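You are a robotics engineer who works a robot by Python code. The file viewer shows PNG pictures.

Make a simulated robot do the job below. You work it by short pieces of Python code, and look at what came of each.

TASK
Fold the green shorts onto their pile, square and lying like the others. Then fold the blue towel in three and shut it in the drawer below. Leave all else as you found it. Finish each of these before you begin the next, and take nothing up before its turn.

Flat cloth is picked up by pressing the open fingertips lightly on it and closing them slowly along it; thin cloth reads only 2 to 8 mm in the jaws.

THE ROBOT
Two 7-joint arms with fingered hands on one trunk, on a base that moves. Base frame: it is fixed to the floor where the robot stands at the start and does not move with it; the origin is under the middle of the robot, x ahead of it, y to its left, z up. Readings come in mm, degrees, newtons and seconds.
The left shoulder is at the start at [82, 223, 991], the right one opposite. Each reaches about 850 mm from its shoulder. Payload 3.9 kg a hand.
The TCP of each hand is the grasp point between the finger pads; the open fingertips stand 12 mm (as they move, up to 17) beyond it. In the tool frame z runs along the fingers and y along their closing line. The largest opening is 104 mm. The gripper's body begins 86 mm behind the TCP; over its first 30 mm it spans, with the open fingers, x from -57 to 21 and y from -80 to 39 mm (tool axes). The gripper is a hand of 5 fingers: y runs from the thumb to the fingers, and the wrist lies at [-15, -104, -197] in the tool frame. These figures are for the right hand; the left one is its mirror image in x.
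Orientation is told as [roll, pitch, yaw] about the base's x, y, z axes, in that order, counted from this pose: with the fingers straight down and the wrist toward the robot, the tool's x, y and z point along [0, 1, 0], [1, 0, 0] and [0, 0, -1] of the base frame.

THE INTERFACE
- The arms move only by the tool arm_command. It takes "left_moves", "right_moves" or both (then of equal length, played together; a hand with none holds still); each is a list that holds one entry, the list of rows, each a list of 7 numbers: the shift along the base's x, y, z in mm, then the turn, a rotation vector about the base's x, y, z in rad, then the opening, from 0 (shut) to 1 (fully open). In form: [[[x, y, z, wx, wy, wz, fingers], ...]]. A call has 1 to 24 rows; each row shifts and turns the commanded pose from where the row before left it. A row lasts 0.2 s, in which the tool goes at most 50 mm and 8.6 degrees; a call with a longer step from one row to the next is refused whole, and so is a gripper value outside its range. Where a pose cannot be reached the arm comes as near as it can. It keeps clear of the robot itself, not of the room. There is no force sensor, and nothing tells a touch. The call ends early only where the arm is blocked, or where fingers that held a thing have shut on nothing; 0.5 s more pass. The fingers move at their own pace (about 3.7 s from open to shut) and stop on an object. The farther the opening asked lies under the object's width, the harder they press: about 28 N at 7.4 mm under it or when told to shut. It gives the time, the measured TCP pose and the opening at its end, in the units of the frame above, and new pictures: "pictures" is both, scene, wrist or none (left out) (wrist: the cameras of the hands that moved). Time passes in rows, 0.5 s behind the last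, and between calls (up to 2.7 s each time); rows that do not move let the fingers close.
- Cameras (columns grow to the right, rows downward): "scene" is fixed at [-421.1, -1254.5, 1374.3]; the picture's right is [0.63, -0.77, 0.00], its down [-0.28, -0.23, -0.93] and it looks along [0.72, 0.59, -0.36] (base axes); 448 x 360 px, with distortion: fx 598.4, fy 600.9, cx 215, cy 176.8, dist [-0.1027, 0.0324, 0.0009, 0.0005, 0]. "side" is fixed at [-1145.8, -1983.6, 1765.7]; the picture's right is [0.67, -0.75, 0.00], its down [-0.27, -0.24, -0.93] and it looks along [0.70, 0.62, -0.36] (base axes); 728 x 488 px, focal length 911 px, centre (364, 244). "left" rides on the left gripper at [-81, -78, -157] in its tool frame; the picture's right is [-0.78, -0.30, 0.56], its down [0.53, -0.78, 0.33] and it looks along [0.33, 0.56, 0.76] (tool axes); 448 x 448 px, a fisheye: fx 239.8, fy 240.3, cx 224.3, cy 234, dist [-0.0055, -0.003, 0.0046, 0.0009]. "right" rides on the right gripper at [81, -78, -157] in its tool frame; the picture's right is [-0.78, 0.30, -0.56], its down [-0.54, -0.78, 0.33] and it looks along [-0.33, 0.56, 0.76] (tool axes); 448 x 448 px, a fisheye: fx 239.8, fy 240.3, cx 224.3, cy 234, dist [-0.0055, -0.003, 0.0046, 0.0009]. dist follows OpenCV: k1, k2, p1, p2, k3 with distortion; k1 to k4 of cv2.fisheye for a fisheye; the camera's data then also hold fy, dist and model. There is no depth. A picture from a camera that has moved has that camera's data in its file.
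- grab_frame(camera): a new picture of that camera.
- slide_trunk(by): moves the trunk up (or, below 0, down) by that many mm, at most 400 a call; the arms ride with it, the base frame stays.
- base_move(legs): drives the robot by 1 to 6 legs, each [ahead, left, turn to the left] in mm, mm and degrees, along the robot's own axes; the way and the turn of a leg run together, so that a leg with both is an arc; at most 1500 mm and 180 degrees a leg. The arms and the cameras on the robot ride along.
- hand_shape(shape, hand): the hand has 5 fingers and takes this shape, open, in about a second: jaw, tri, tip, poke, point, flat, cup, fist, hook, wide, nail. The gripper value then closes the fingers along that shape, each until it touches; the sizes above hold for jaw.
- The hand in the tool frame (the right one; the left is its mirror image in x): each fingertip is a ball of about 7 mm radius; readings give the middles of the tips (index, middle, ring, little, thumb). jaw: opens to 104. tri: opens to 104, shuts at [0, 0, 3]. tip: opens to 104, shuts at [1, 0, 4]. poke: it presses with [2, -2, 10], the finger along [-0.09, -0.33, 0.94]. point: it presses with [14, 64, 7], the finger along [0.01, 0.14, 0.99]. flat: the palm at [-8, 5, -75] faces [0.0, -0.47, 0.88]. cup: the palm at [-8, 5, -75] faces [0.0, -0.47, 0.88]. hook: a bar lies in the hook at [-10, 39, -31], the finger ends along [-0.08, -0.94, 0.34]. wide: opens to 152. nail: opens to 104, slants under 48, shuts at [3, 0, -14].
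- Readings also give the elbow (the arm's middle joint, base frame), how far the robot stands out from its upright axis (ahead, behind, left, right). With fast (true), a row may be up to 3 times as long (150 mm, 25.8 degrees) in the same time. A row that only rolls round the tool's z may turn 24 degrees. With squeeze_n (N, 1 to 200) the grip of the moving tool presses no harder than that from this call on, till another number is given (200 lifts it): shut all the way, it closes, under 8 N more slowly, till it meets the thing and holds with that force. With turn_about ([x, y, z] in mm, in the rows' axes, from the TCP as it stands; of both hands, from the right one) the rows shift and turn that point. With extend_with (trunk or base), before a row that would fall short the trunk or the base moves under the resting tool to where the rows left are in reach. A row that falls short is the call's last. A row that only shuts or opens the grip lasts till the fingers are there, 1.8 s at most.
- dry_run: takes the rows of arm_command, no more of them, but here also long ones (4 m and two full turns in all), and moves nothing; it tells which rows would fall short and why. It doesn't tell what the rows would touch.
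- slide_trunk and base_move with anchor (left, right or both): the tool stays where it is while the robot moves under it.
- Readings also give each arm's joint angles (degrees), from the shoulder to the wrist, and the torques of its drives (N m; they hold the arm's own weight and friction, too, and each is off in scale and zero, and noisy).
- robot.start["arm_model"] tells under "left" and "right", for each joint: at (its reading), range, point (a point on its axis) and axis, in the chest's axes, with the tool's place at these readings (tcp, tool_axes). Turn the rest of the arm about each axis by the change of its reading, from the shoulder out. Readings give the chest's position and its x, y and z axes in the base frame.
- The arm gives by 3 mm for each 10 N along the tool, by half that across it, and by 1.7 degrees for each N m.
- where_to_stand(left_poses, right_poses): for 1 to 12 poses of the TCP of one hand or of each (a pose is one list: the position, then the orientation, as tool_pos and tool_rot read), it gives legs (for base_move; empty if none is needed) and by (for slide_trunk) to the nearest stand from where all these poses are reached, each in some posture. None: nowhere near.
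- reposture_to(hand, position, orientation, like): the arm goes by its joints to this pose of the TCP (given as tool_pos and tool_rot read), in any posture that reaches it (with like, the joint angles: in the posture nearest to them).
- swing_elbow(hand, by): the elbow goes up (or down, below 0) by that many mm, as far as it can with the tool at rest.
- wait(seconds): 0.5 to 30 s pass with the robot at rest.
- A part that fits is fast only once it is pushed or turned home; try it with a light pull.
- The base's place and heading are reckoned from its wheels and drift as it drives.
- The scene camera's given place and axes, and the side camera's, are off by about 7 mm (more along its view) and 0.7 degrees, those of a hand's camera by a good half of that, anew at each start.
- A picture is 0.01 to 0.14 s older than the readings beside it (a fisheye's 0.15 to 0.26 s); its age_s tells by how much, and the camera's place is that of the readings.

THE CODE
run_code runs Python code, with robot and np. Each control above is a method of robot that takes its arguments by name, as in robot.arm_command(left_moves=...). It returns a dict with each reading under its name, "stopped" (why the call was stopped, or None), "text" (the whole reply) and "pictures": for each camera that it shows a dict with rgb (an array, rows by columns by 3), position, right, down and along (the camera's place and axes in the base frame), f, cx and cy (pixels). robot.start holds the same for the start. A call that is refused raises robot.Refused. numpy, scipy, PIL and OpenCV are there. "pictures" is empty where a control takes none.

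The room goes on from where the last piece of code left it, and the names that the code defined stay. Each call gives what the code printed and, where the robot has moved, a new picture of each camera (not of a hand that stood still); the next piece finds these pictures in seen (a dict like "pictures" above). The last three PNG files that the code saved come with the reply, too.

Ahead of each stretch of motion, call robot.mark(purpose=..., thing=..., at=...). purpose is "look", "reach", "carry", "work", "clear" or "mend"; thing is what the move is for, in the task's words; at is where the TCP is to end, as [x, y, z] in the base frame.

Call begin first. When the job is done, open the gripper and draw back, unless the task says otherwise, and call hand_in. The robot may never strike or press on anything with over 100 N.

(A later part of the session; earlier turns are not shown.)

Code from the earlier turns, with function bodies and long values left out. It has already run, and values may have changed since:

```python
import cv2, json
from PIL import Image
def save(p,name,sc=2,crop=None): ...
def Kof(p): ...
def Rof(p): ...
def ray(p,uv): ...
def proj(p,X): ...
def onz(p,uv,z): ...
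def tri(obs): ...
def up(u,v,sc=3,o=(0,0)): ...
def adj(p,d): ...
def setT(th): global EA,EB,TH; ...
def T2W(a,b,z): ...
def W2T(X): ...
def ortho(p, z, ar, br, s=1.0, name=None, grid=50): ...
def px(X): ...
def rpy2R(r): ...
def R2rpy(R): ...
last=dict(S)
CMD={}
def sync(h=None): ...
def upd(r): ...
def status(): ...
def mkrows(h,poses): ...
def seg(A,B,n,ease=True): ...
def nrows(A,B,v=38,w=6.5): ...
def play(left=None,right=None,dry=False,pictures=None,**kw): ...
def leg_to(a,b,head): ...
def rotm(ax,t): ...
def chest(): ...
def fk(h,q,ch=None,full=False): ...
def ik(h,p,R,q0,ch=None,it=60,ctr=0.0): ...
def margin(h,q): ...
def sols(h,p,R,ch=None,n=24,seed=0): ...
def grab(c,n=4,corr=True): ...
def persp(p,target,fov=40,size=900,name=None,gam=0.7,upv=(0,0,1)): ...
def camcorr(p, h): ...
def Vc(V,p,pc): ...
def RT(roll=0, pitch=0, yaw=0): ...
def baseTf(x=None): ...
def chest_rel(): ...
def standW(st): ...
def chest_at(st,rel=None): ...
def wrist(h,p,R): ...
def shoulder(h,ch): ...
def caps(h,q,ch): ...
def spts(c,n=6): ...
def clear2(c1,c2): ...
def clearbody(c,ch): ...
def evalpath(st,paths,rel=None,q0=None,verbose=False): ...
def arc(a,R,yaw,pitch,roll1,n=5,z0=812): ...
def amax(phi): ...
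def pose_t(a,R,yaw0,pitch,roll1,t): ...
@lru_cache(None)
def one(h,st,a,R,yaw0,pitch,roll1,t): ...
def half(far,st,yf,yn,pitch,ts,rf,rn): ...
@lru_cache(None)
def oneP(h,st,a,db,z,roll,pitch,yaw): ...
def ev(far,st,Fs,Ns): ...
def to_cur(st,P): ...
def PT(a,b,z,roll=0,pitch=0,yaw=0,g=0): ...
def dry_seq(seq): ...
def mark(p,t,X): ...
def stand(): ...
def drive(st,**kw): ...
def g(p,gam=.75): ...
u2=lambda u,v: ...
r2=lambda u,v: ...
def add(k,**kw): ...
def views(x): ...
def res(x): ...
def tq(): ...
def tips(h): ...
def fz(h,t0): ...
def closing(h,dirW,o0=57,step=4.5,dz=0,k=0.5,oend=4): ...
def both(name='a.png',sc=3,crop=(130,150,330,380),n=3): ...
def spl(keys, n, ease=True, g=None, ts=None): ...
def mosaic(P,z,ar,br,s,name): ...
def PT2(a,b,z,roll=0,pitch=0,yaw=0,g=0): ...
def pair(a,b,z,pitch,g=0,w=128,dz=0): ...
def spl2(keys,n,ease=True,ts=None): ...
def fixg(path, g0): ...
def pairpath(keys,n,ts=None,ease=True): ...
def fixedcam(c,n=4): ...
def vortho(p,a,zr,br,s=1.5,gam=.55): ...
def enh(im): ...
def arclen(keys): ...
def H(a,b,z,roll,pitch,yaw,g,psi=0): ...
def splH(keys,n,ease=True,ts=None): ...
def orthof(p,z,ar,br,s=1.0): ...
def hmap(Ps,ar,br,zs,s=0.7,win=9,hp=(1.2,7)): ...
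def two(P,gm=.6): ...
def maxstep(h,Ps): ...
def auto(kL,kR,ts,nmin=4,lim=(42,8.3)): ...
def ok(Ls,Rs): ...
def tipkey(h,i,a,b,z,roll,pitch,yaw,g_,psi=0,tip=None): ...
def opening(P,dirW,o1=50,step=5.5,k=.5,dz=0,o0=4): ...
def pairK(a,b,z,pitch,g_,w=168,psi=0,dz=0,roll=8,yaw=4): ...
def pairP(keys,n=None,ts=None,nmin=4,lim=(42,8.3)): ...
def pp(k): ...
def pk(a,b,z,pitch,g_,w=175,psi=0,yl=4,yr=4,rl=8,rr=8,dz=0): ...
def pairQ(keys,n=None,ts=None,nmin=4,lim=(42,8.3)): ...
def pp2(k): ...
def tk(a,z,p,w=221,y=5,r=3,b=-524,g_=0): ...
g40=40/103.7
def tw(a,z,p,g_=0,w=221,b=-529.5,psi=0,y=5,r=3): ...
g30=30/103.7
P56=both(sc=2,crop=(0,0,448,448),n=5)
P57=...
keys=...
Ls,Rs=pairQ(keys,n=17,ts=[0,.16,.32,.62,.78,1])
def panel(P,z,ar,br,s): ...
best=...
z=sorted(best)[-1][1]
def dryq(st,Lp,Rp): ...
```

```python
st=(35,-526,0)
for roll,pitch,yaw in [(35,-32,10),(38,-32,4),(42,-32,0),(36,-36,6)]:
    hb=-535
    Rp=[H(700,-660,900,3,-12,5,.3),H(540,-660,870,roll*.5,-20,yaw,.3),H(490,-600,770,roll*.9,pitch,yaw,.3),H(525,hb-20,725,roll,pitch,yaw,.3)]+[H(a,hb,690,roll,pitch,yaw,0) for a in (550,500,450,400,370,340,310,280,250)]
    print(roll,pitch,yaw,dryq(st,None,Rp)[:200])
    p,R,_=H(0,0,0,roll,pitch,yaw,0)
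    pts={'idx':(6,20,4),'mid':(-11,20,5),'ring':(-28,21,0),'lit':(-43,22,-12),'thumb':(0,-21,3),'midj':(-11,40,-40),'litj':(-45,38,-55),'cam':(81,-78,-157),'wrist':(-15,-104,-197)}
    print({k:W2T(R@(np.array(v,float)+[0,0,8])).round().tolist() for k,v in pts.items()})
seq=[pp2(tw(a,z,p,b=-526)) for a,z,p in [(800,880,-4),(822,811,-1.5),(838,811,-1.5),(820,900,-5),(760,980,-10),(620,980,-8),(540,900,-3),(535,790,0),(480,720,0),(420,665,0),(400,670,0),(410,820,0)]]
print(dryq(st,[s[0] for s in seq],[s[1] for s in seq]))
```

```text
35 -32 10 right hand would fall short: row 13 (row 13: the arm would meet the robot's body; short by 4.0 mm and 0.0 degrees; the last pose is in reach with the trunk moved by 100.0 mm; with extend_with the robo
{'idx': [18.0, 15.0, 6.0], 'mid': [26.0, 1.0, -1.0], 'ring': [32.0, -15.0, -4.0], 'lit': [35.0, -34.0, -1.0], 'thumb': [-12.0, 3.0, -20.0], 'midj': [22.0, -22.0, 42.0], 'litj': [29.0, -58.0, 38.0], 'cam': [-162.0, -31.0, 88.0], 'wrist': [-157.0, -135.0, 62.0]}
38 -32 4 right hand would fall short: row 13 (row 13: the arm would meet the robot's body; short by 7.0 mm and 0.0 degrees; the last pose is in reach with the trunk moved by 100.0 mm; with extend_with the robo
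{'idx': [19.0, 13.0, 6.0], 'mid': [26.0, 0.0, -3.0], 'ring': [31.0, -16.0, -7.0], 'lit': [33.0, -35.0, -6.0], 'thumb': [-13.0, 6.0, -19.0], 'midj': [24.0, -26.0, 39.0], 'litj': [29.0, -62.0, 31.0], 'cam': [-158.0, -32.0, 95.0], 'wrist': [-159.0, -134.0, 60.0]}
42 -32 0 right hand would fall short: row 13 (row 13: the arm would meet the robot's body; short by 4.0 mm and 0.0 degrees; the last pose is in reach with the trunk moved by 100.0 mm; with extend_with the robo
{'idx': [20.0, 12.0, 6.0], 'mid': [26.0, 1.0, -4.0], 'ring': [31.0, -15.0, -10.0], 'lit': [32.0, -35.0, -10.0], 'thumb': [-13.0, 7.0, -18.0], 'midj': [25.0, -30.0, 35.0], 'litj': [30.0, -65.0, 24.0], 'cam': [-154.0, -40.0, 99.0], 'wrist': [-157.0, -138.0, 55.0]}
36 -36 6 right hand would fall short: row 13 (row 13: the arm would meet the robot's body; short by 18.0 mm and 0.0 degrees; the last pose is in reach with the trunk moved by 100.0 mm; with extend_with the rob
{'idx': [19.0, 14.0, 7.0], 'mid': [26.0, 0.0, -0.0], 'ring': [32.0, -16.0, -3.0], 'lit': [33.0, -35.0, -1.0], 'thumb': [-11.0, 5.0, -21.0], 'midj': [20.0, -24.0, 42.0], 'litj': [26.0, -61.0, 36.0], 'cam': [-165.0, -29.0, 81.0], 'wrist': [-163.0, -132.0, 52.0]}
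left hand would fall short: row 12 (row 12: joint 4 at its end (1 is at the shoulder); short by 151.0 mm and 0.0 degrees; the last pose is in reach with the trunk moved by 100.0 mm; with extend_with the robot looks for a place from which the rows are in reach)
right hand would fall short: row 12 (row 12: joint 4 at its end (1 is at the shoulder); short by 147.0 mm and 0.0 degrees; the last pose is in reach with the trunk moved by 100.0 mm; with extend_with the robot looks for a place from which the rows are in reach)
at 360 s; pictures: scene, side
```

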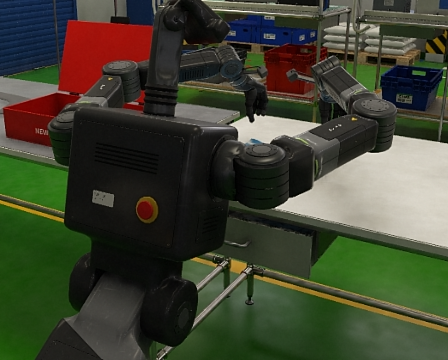

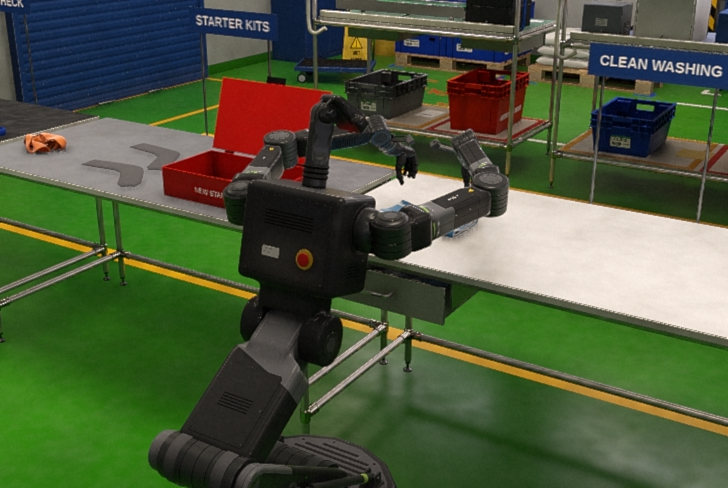

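```python
mark('reach','drawer',T2W(790,-640,905)); r=drive((38,-526,0)); status()
P60=both(sc=2,crop=(0,0,448,448),n=5)
mosaic(P60,812,(540,1020),(-720,-340),1.7,'c.png')
```

```text
left T [ 794.1 -421.2  903.9] cmdT [ 794.1 -421.2  903.9] rot [-2.3, -8.1, 4.6] open 40.7 q [114.9, 22.1, -92.3, 63.7, 70.5, -59.0, 43.5] elb [ 423.6 -200.6 1053. ]
right T [ 791.6 -645.6  904.1] cmdT [ 791.6 -645.6  904.1] rot [2.4, -8.4, 14.6] open 39.8 q [111.0, 23.7, -84.7, 65.4, 65.0, -62.8, 42.6] elb [ 423.4 -864.7 1034. ]
base T [  38.8 -529.9] 9.9 chest [  83.6 -527.9 1004.3] trunk [-127.0, 264.0] t 362.2 stopped None
at 362 s; pictures: scene, right, left, side, a.png, c.png
```

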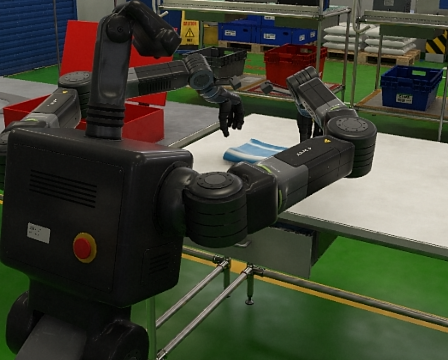

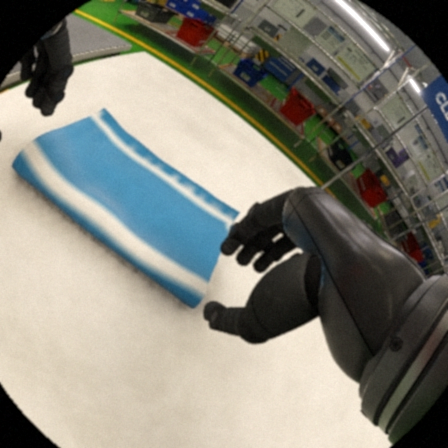

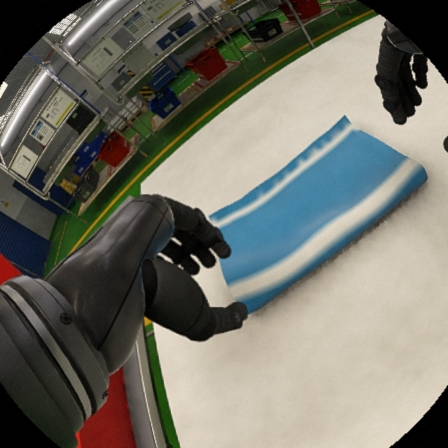

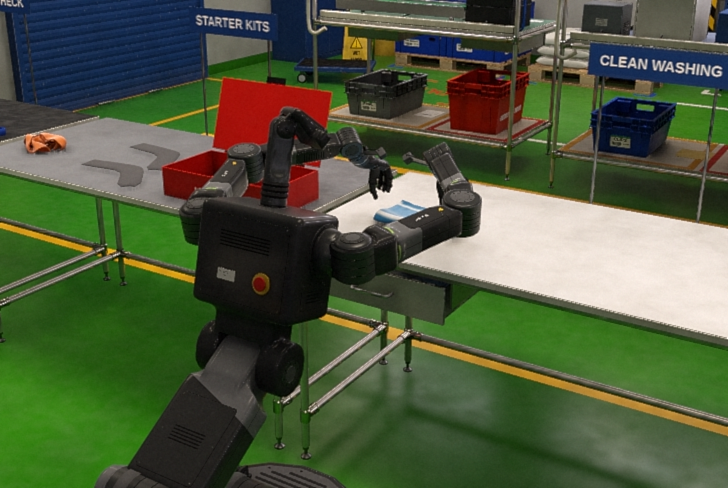

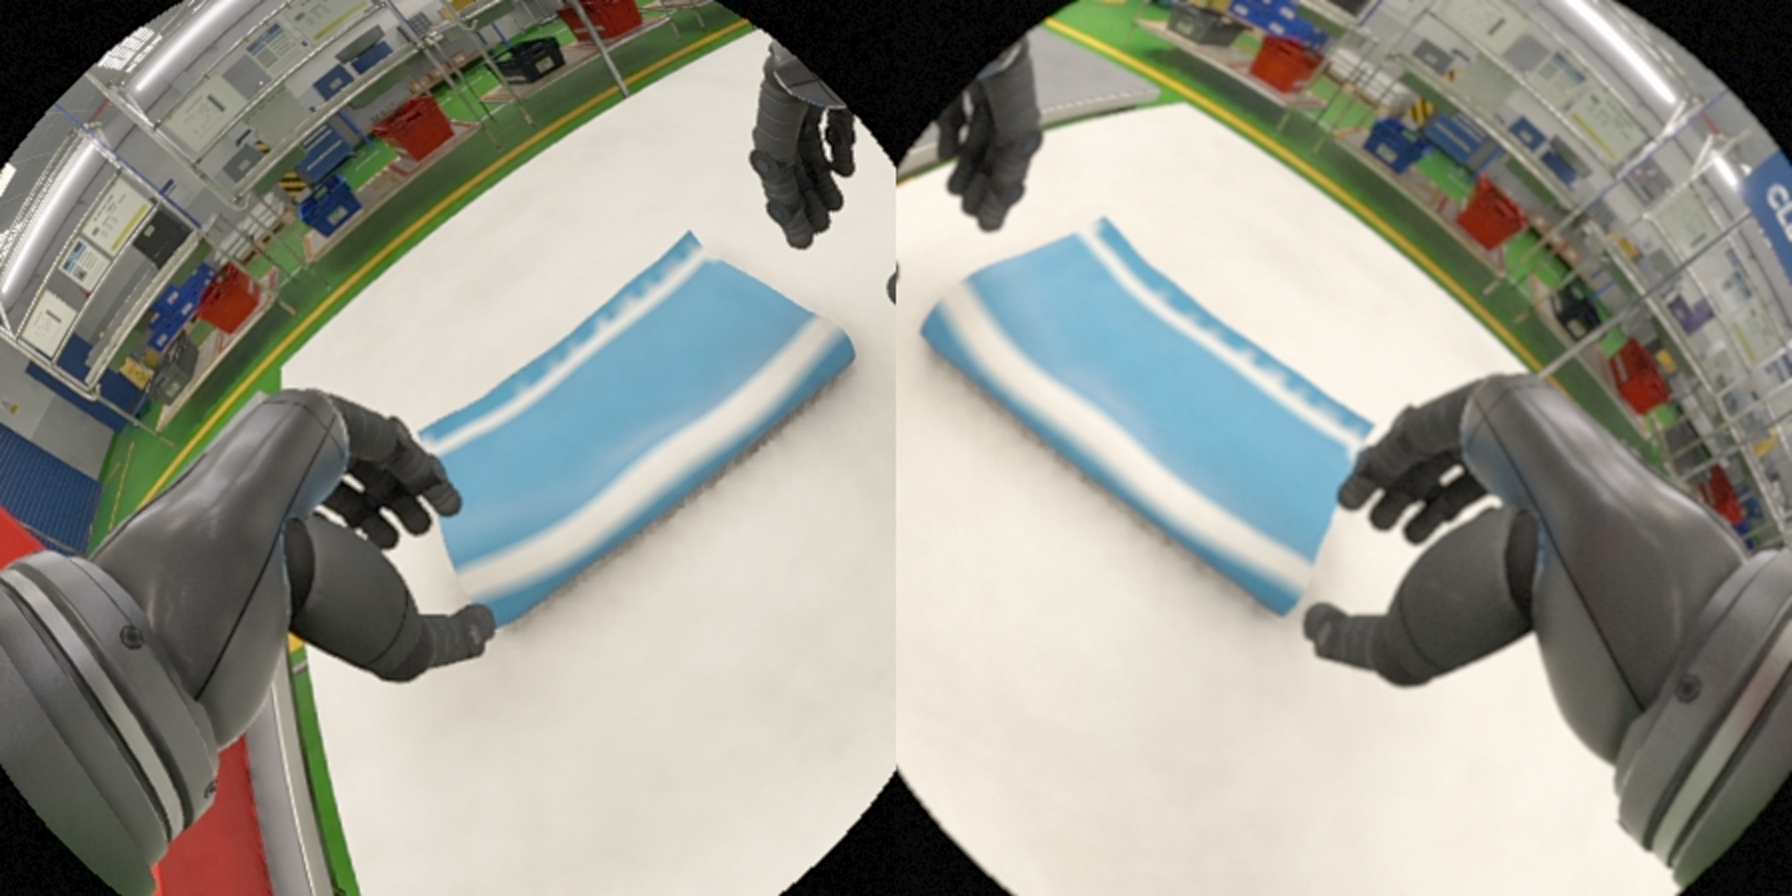

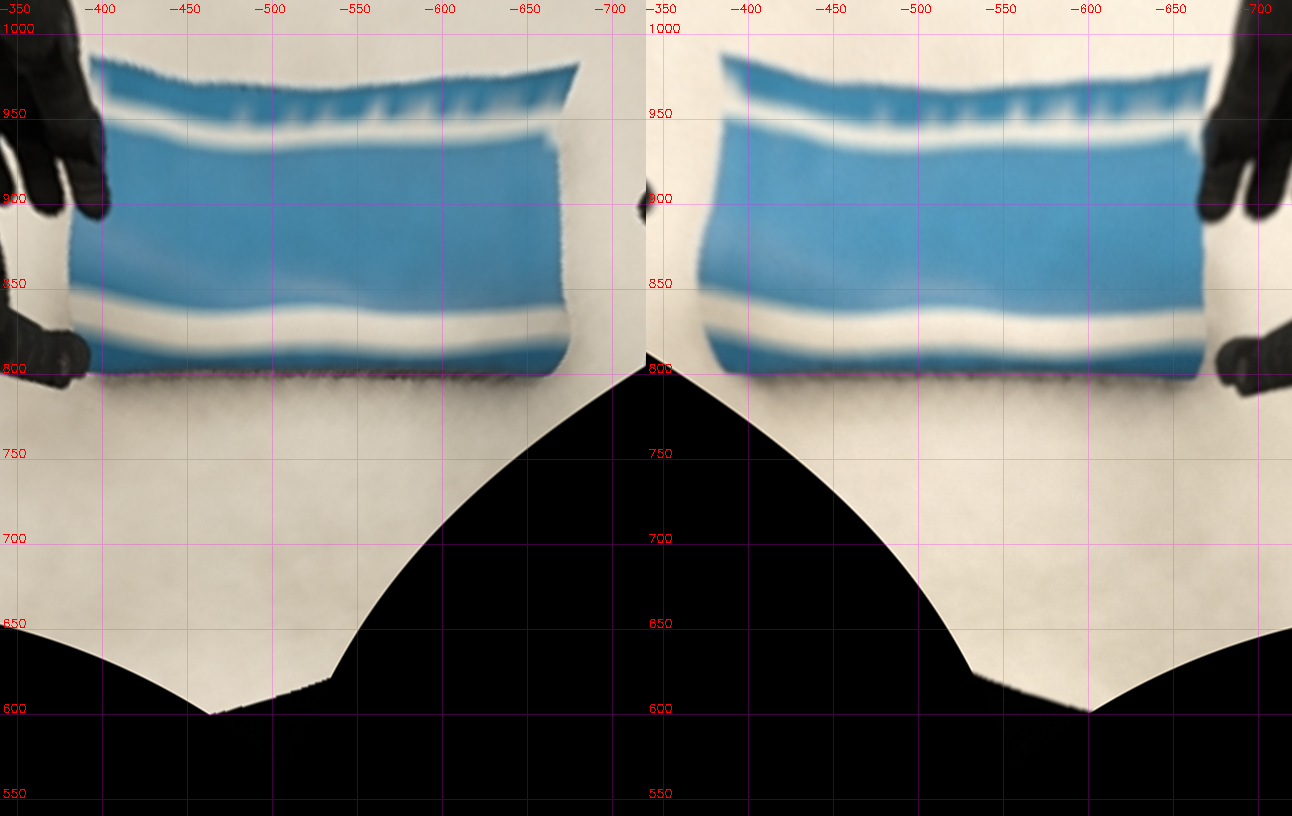

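```python
RO,PI,YA=37,-32,3
Rg=H(0,0,0,RO,PI,YA,0)[1]; zt=W2T(Rg[:,2]*1000)/1000; yt=W2T(Rg[:,1]*1000)/1000; print(zt,yt)
bar=np.array([547,-538,694.]); Gt=bar+6*zt-3*yt; Pre=Gt-48*zt; print(Gt,Pre)
g24=24/103.7
kR=[(791.6,-645.6,904.1,3,-8,5,g40,0),(660,-662,895,10,-14,5,.34,0),(545,-660,860,22,-23,4,.29,0),(505,-610,770,33,-30,3,g24,0),(Pre[0],Pre[1],Pre[2],RO,PI,YA,g24,0)]
_,Rs=auto(None,kR,arclen(kR),nmin=15)
pull=[H(a,Gt[1],Gt[2],RO,PI,YA,0) for a in (Gt[0],450,380,320,290,270)]
print(len(Rs),ok(None,Rs+pull))
for P in Rs: print(W2T(P[0]).round(),end=' ')
```

```text
[ 0.4  0.6 -0.7] [0.8 0.  0.6]
[ 547.  -534.5  688.3] [ 526.7 -563.4  720.8]
15 True
[ 775. -649.  904.] [ 754. -653.  903.] [ 728. -657.  902.] [ 698. -660.  899.] [ 666. -662.  896.] [ 629. -662.  890.] [ 590. -661.  880.] [ 556. -661.  867.] [ 535. -657.  849.] [ 518. -642.  820.] [ 507. -623.  789.] [ 505. -606.  765.] [ 510. -590.  746.] [ 518. -575.  731.] [ 527. -563.  721.]
at 362 s; pictures: scene, side
```

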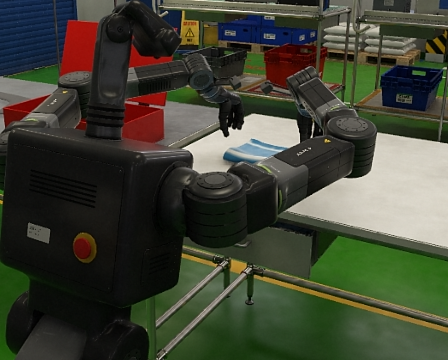

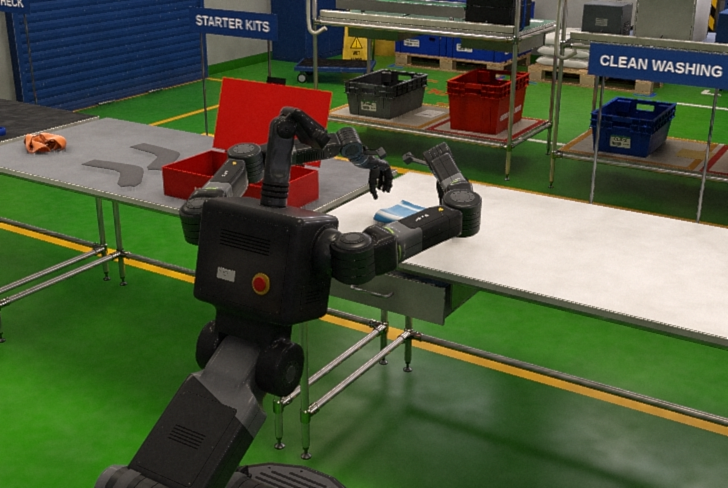

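```python
mark('reach','drawer',Rs[-1][0]); r=play(None,Rs); status(); print(tips('right'))
q61=camcorr(grab('right',8),'right'); save(g(q61['rgb'] if False else q61,.6),'a.png',2)
V=persp(q61,T2W(550,-530,700),fov=65,size=1000,gam=.6)
im=V['rgb'].copy()
for X in [(547,b,694) for b in range(-580,-470,10)]+[(582,-468,694),(582,-588,694)]:
    u=proj(V,T2W(*X))[0]; cv2.circle(im,(int(u[0]),int(u[1])),3,(255,0,0),-1)
Image.fromarray(im).save('b.png')
```

```text
left T [ 793.4 -421.4  904.3] cmdT [ 794.1 -421.2  903.9] rot [-2.2, -8.2, 4.6] open 40.7 q [114.8, 22.0, -92.3, 63.4, 70.6, -58.9, 43.3] elb [ 423.6 -200.6 1052. ]
right T [ 526.2 -563.7  721.3] cmdT [ 526.7 -563.4  720.8] rot [35.7, -33.8, 12.9] open 23.9 q [59.6, 49.7, -85.1, 126.3, -30.3, -46.0, 117.2] elb [ 280.7 -987.8  837. ]
base T [  38.8 -529.9] 9.9 chest [  81.9 -528.3 1004.4] trunk [-127.0, 264.0] t 366.1 stopped None
[[ 541.4 -556.1  731.8]
 [ 547.8 -569.4  724.2]
 [ 552.7 -583.8  719.6]
 [ 554.8 -603.   721. ]
 [ 510.3 -562.3  708. ]]
at 366 s; pictures: scene, right, side, a.png, b.png
```

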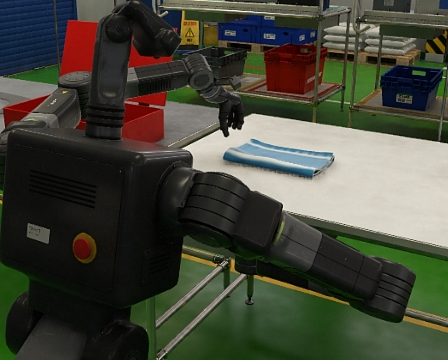

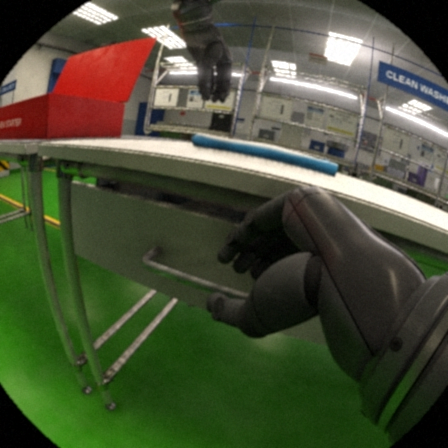

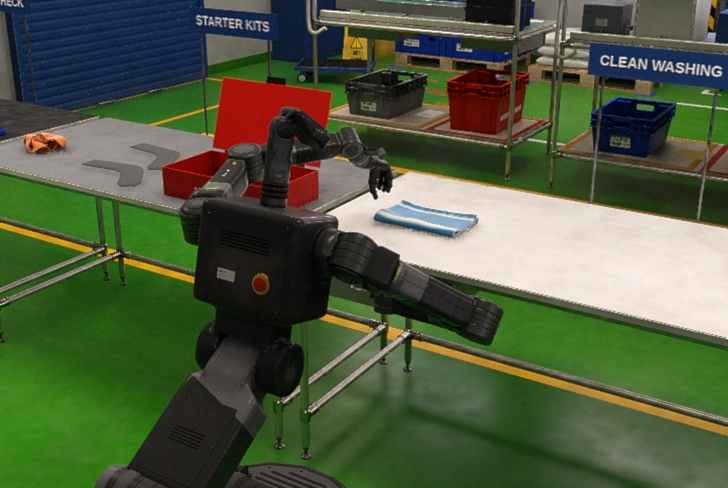

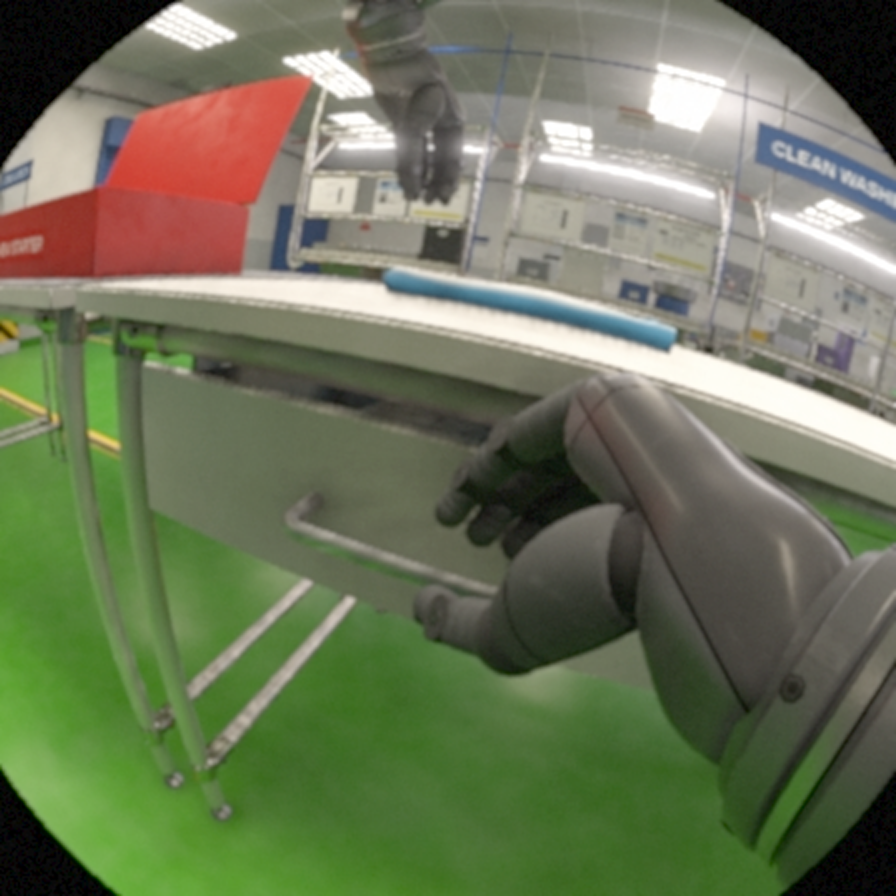

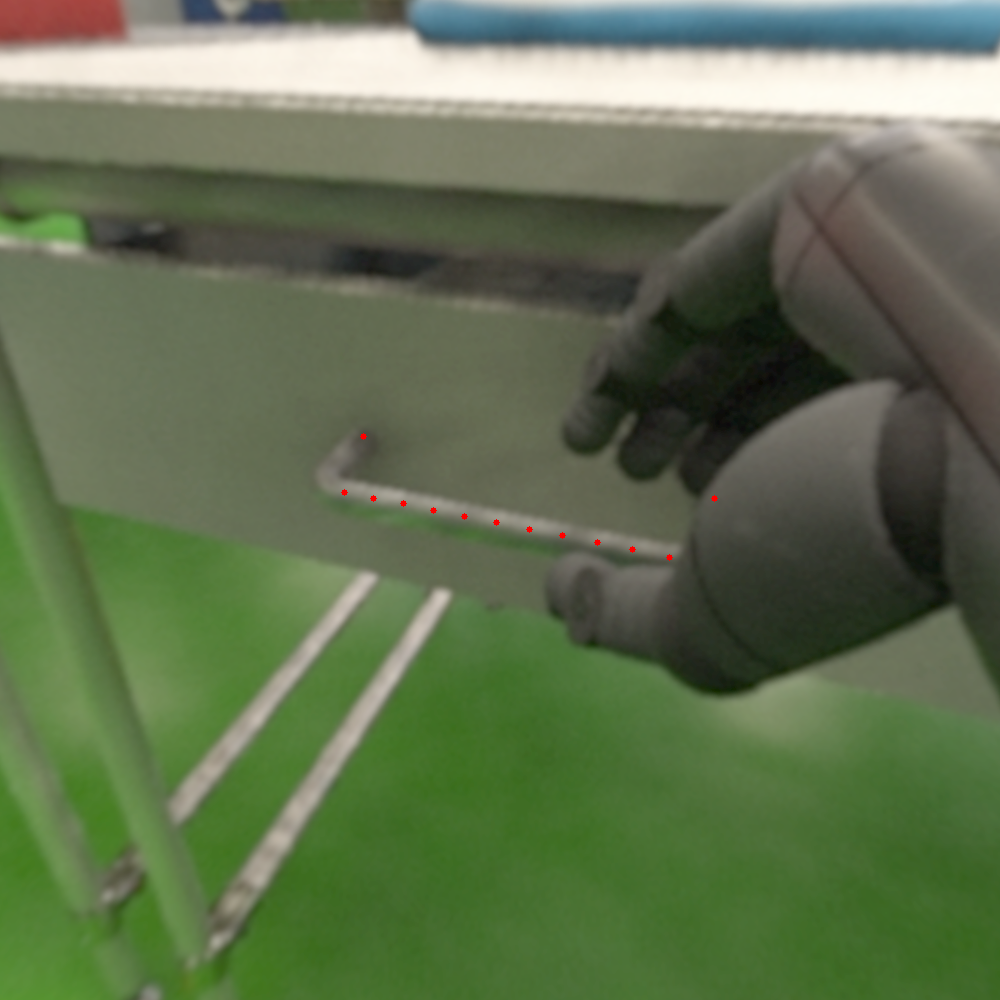

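```python
kR=[(Pre[0],Pre[1],Pre[2],RO,PI,YA,g24,0),(536.5,-540,706,RO,PI,YA,g24,0),(546.5,-523.5,687.5,RO,PI,YA,g24,0)]
Rs=splH(kR,5,ts=arclen(kR)); G=Rs[-1]
cl=[[G[0],G[1],0.]]*2
mark('reach','drawer',G[0]); r=play(None,Rs+cl); status(); print(tips('right'))
Tq=list(last['right_joint torques'])
save(g(grab('right',3),.6),'a.png',2)
if not r['stopped'] and 3<last['right_opening']<16:
    Rs=seg(CMD['right'],H(486.5,-523.5,687.5,RO,PI,YA,0),6)
    mark('work','drawer',Rs[-1][0]); r=play(None,Rs); status(); print(tips('right'), fz('right',Tq))
    save(g(grab('right',3),.6),'b.png',2)
```

```text
left T [ 793.4 -420.6  904.3] cmdT [ 794.1 -421.2  903.9] rot [-2.3, -8.2, 4.6] open 40.7 q [115.0, 22.1, -92.2, 63.6, 70.5, -59.1, 43.4] elb [ 423.6 -200.6 1052. ]
right T [ 546.7 -522.5  685.9] cmdT [ 546.5 -523.5  687.5] rot [34.5, -33.9, 13.8] open 1.6 q [58.9, 40.1, -86.3, 116.6, -32.7, -46.3, 117.1] elb [ 304.1 -947.2  809. ]
base T [  38.8 -529.9] 9.9 chest [  82.8 -527.4 1003.8] trunk [-127.0, 264.0] t 369.6 stopped None
[[ 556.5 -516.   692.9]
 [ 552.6 -530.   680. ]
 [ 558.5 -543.7  674.1]
 [ 561.7 -561.   678.5]
 [ 543.8 -521.4  683.9]]
at 370 s; pictures: scene, right, side, a.png
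```

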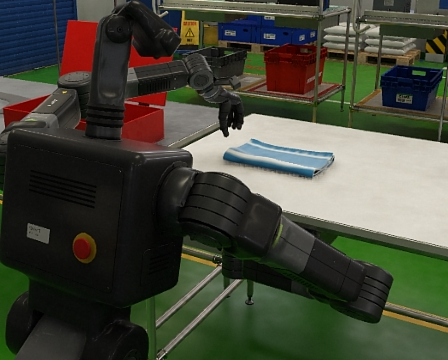

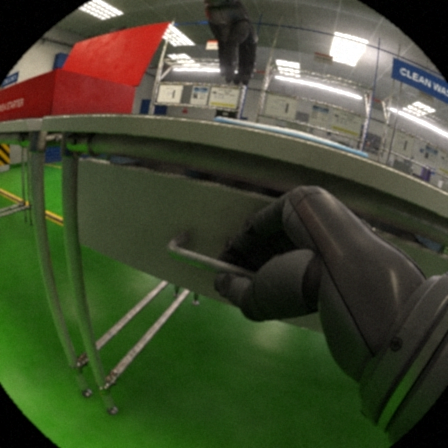

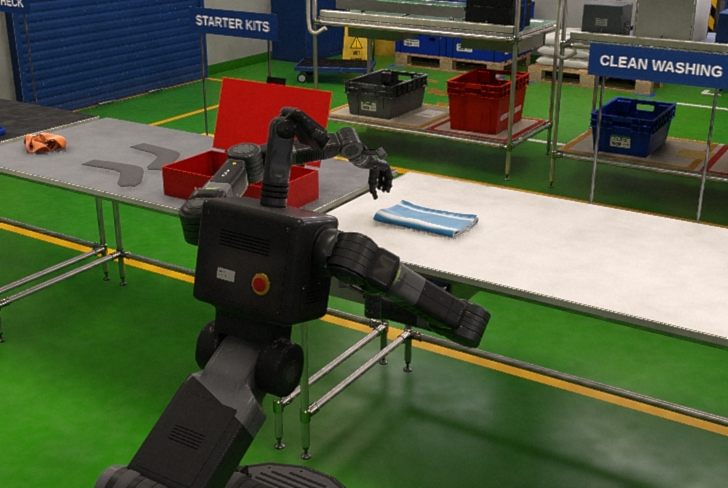

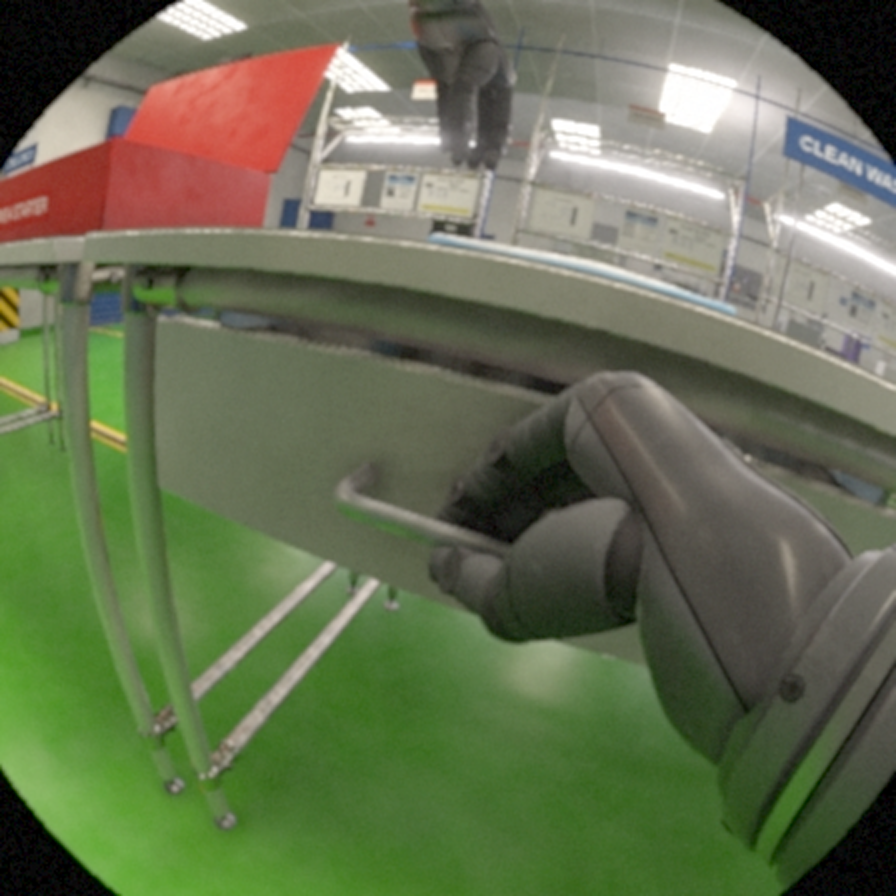

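```python
Rs=seg(CMD['right'],H(476.5,-523.5,687.5,RO,PI,YA,0),7)
mark('work','drawer',Rs[-1][0]); r=play(None,Rs); status(); print(tips('right'), fz('right',Tq))
save(g(grab('right',3),.6),'b.png',2)
```

```text
left T [ 794.1 -420.2  903.7] cmdT [ 794.1 -421.2  903.9] rot [-2.3, -8.1, 4.6] open 40.7 q [114.9, 22.2, -92.3, 63.9, 70.4, -59.1, 43.6] elb [ 423.8 -199.6 1053. ]
right T [ 483.  -522.9  684.8] cmdT [ 476.5 -523.5  687.5] rot [34.3, -33.8, 13.6] open 1.2 q [53.1, 42.2, -89.4, 125.8, -39.0, -54.4, 115.6] elb [ 279.2 -956.   797. ]
base T [  38.8 -529.9] 9.9 chest [  84.1 -527.  1004.5] trunk [-127.0, 264.0] t 371.5 stopped None
[[ 494.4 -516.2  692.1]
 [ 490.4 -530.   679.6]
 [ 494.7 -544.2  673. ]
 [ 498.3 -560.8  677.8]
 [ 482.4 -522.3  683.5]] [16.7  4.  -0.2]
at 372 s; pictures: scene, right, side, b.png
```

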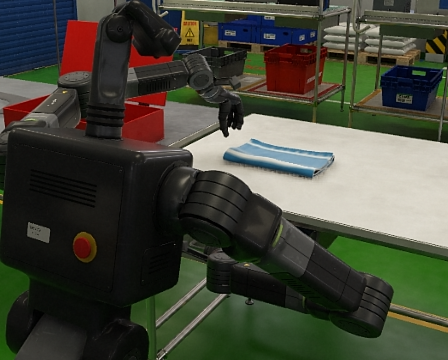

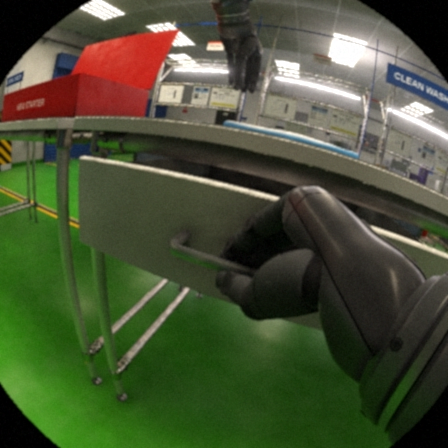

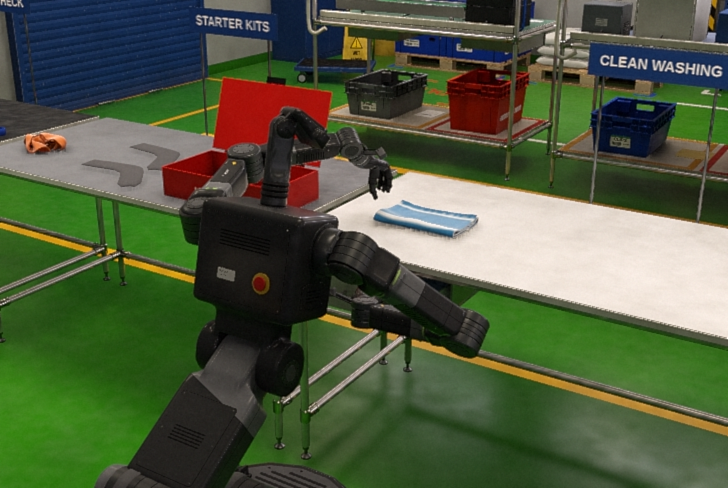

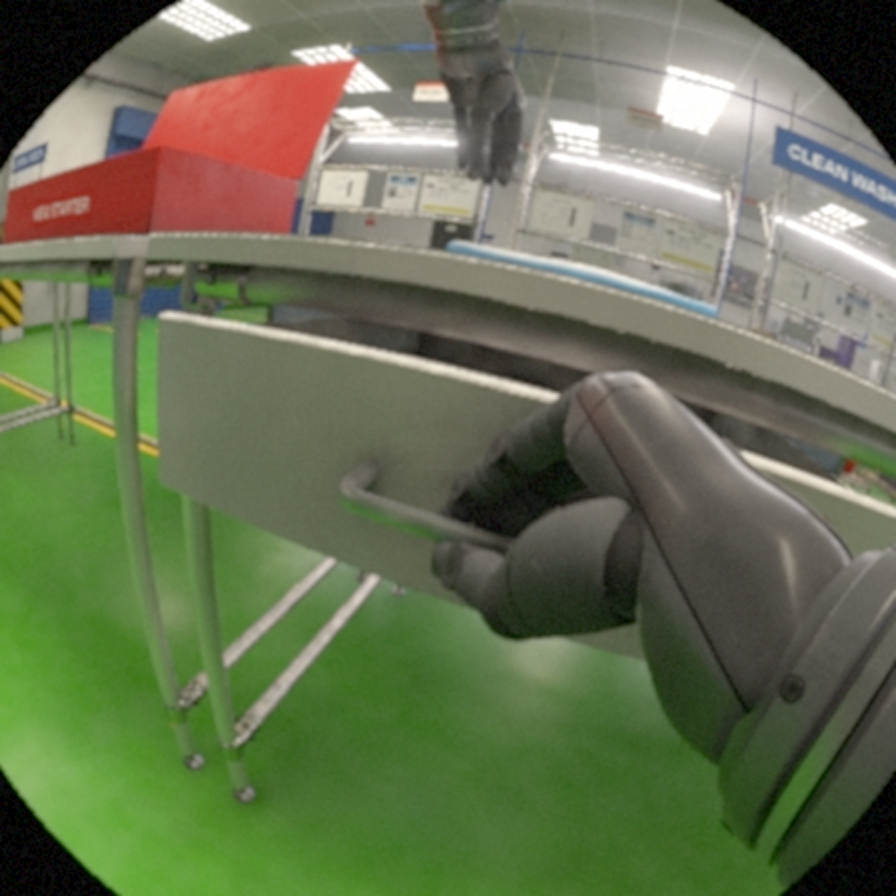

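```python
def pullpose(a): return H(a,-523.5,687,RO+max(0,(380-a))*0.035,PI,YA+max(0,(380-a))*0.02,0)
print(ok(None,[pullpose(a) for a in (440,400,360,330,300,285,270)]))
mark('work','drawer',pullpose(270)[0])
for a1,n in [(352,8),(324,2),(297,2),(272,2)]:
    Rs=seg(CMD['right'],pullpose(a1),n)
    if not ok(None,Rs): break
    r=play(None,Rs); lag=W2T(last['right_tool_pos'])[0]-a1; print(a1,'lag',round(lag,1),W2T(last['right_tool_pos']),last['right_opening'],fz('right',Tq))
    if r['stopped'] or lag>12: break
status()
save(g(grab('right',3),.6),'a.png',2); save(g(grab('left',3),.6),'b.png',2)
```

```text
True
352 lag 6.3 [ 358.3 -522.9  684.6] 0.2 [27.6  8.6 -2.9]
324 lag 6.2 [ 330.2 -522.9  684.5] 0.0 [30.6 10.4 -4.9]
297 lag 6.1 [ 303.1 -523.1  684.5] 0.0 [34.6 10.2 -6. ]
272 lag 6.5 [ 278.5 -522.9  684.6] 0.0 [36.  10.9 -7.9]
left T [ 794.  -420.5  903.7] cmdT [ 794.1 -421.2  903.9] rot [-2.3, -8.2, 4.6] open 40.7 q [114.8, 22.0, -92.3, 63.6, 70.5, -58.9, 43.4] elb [ 423.6 -200.6 1053. ]
right T [ 278.5 -522.9  684.6] cmdT [ 272.  -523.5  687. ] rot [35.9, -35.5, 15.3] open 0.0 q [29.1, 43.7, -106.3, 138.4, -74.7, -69.1, 111.9] elb [ 176.4 -963.3  753. ]
base T [  38.8 -529.9] 9.9 chest [  82.9 -527.3 1004.8] trunk [-127.0, 264.0] t 376.0 stopped None
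at 376 s; pictures: scene, right, side, a.png, b.png
```

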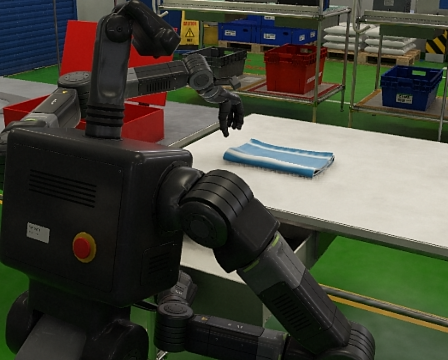

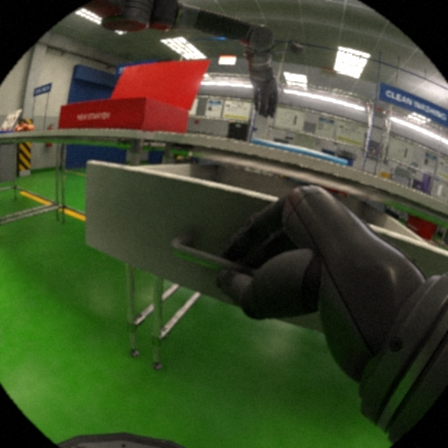

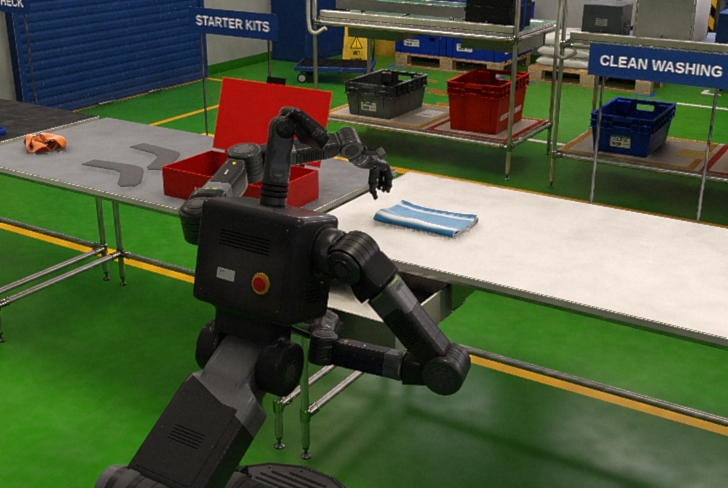

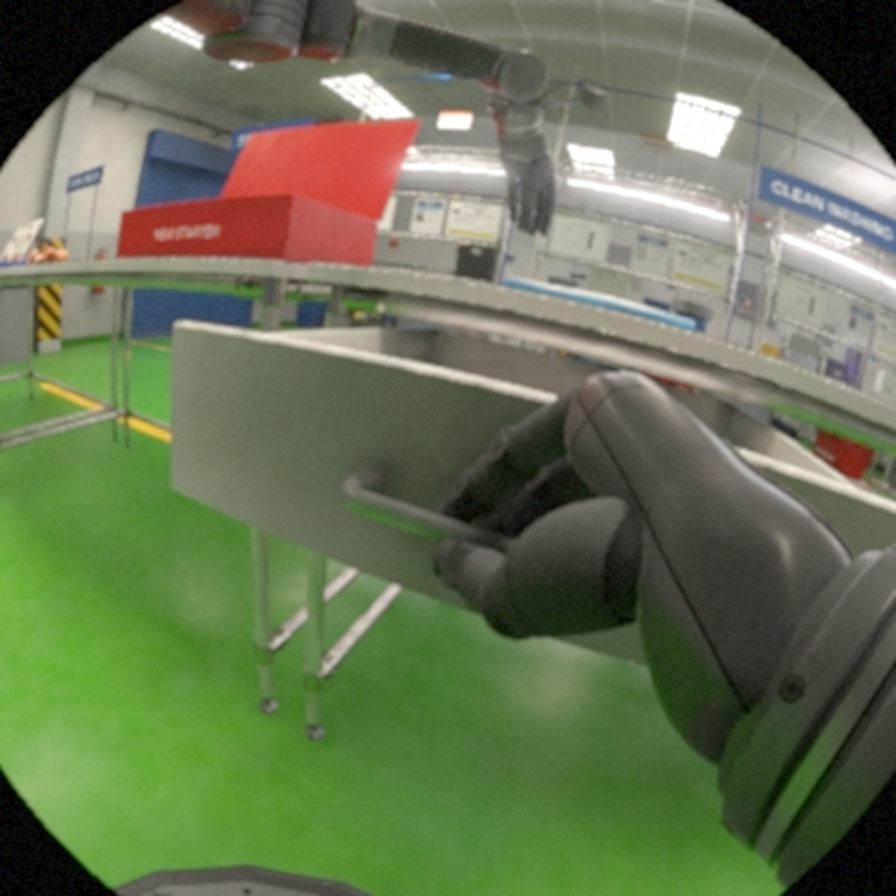

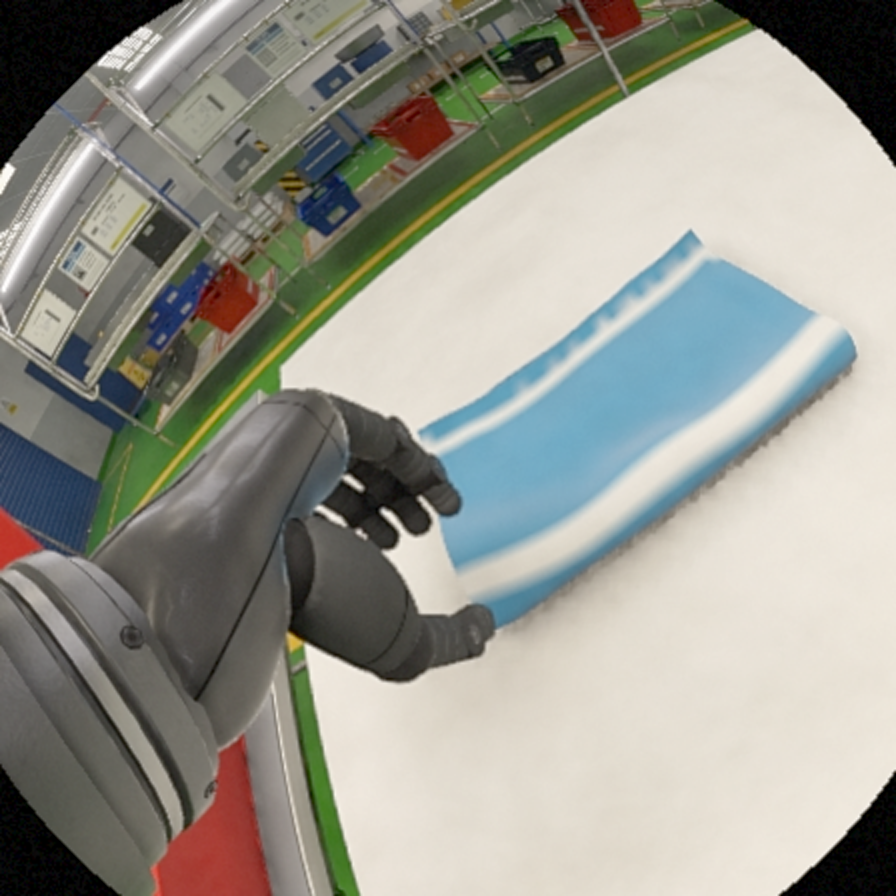

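```python
ro,ya=RO+108*.035,YA+108*.02
g52=52/103.7
kS=(279,-523.3,686.5,ro,PI,ya,g24,0)
variants={
'A':[kS,(260,-553,716,ro,PI,ya,g24,0),(255,-660,742,ro+3,-28,ya,.26,0),(275,-780,785,38,-20,8,.3,0),(390,-800,850,26,-12,8,.4,0),(560,-715,900,10,-6,6,g52,0),(700,-655,905,4,-4,5,g52,0)],
'B':[kS,(260,-553,716,ro,PI,ya,g24,0),(258,-630,750,ro+6,-28,ya,.26,0),(285,-720,795,44,-20,8,.3,0),(400,-750,850,30,-10,8,.4,0),(560,-700,900,10,-4,6,g52,0),(700,-650,905,4,-4,5,g52,0)],
'C':[kS,(260,-553,716,ro,PI,ya,g24,0),(250,-700,735,ro,-26,ya,.26,0),(280,-830,770,34,-16,8,.3,0),(400,-840,840,24,-10,8,.4,0),(560,-730,900,10,-4,6,g52,0),(700,-655,905,4,-4,5,g52,0)]}
for k,kR in variants.items():
    Rs=splH(kR,24,ts=arclen(kR)); print(k,ok(None,Rs),maxstep('right',Rs))
```

```text
right hand would fall short: row 2, 3, 4, 5, 6, 7, 8, 9, 10, 11, 12, 13, 14, 15, 16, 17 (row 2: joint 4 at its end (1 is at the shoulder); short by 4.0 mm and 0.0 degrees; another posture of the arm reaches the last pose; with extend_with the robot looks for a place from which the rows are in reach)
A False (np.float64(47.670285740776634), np.float64(4.7547273548405435))
right hand would fall short: row 3, 4, 5, 6, 7, 8, 9, 10, 11, 12, 13, 14, 15, 16, 17 (row 3: joint 4 at its end (1 is at the shoulder); short by 19.0 mm and 0.0 degrees; another posture of the arm reaches the last pose; with extend_with the robot looks for a place from which the rows are in reach)
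B False (np.float64(40.987260489221), np.float64(5.379360019643618))
right hand would fall short: row 2, 3, 4, 5, 6, 7, 8, 9, 10, 11, 12, 13, 14, 15, 16, 17 (row 2: joint 4 at its end (1 is at the shoulder); short by 8.0 mm and 0.0 degrees; another posture of the arm reaches the last pose; with extend_with the robot looks for a place from which the rows are in reach)
C False (np.float64(49.66905570730451), np.float64(3.8426721521394445))
at 376 s; pictures: scene, side
```

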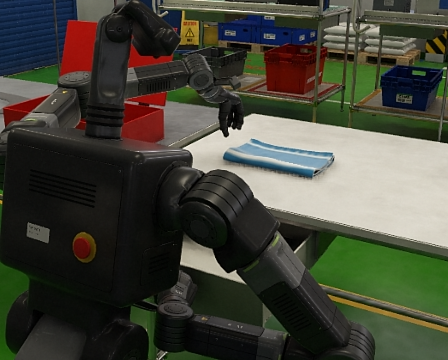

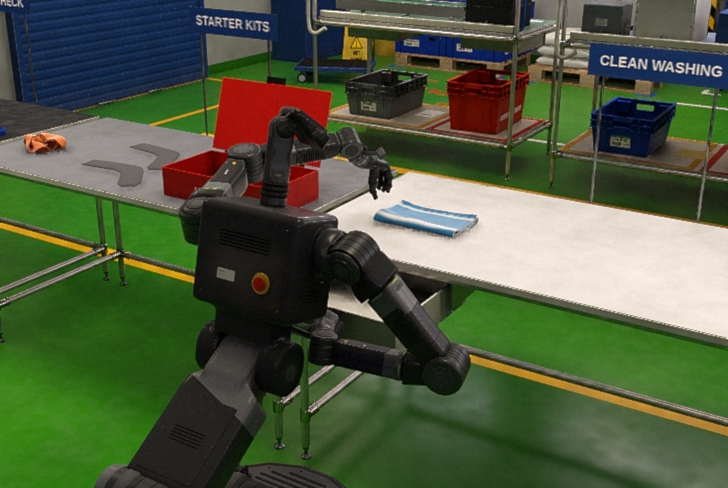

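```python
def low(P,d): return [P[0]-[0,0,d],P[1],P[2]]
for wd in [(262,-548,711),(258,-545,708),(264,-545,709)]:
    Rs=splH([kS,wd+(ro,PI,ya,g24,0)],3); print(wd,ok(None,Rs))
for d in (110,130):
    wd=(262,-546,709)
    kR=[wd[:2]+(wd[2]+d,ro,PI,ya,g24,0),(330,-560,wd[2]+d+8,36,-24,5,.3,0),(450,-600,860,22,-12,5,.4,0),(600,-635,885,8,-5,5,g52,0),(800,-638,870,3,-3,5,g52,0),(826,-638,811,3,-2,5,g52,0),(848,-638,811,3,-2,5,g52,0)]
    Rs=[H(*wd,ro,PI,ya,g24)]+[low(P,d) for P in splH(kR,20,ts=arclen(kR))]
    print(d,ok(None,Rs))
    seq=[pp2(tw(a,z,p,b=-527)) for a,z,p in [(800,880,-4),(826,811,-2),(848,811,-2),(820,900,-5),(760,970,-10),(620,970,-8),(540,900,-3),(535,790,0),(480,720,0),(420,665,0),(400,670,0),(420,800,0)]]
    print(ok([low(s[0],d) for s in seq],None))
```

```text
(262, -548, 711) True
(258, -545, 708) True
(264, -545, 709) True
right hand would fall short: row 2, 3, 4, 5, 6, 7, 8, 9, 10, 11, 12 (row 2: joint 4 at its end (1 is at the shoulder); short by 15.0 mm and 2.0 degrees; the last pose is in reach with the trunk moved by -100.0 mm; with extend_with the robot looks for a place from which the rows are in reach)
110 False
True
right hand would fall short: row 2, 3, 4, 5, 6, 7, 8, 9, 10, 11, 12 (row 2: joint 4 at its end (1 is at the shoulder); short by 16.0 mm and 2.0 degrees; the last pose is in reach with the trunk moved by -100.0 mm; with extend_with the robot looks for a place from which the rows are in reach)
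130 False
left hand would fall short: row 3 (row 3: the arm is stretched; short by 4.0 mm and 0.0 degrees; another posture of the arm reaches the last pose; with extend_with the robot looks for a place from which the rows are in reach)
False
at 376 s; pictures: scene, side
```

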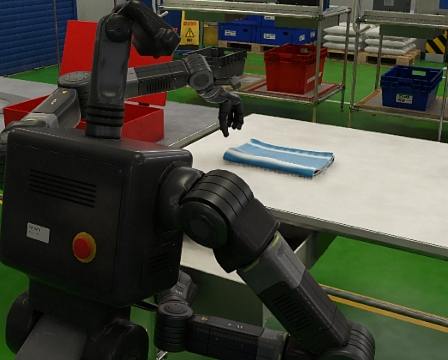

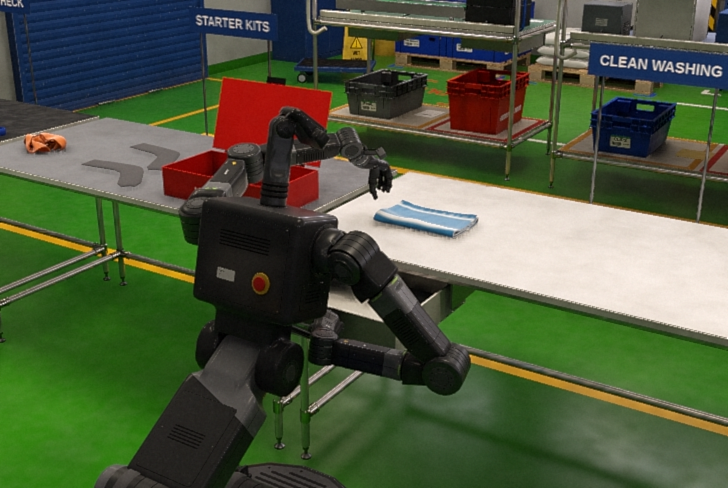

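```python
d=110; wd=(262,-546,709)
V={'A':[wd[:2]+(wd[2]+d,ro,PI,ya,g24,0),(350,-546,wd[2]+d-4,ro-3,PI,ya,.3,0),(470,-565,835,30,-24,5,.4,0),(600,-615,868,14,-10,5,g52,0),(720,-636,885,5,-4,5,g52,0),(810,-638,860,3,-3,5,g52,0)],
   'B':[wd[:2]+(wd[2]+d,ro,PI,ya,g24,0),(370,-540,wd[2]+d-4,ro-2,PI,ya,.3,0),(500,-555,835,32,-26,5,.4,0),(620,-605,868,16,-12,5,g52,0),(730,-634,885,5,-4,5,g52,0),(810,-638,860,3,-3,5,g52,0)]}
for k,kR in V.items():
    Rs=[H(*wd,ro,PI,ya,g24)]+[low(P,d) for P in splH(kR,20,ts=arclen(kR))]
    print(k,ok(None,Rs))
```

```text
A True
B True
at 376 s; pictures: scene, side
```

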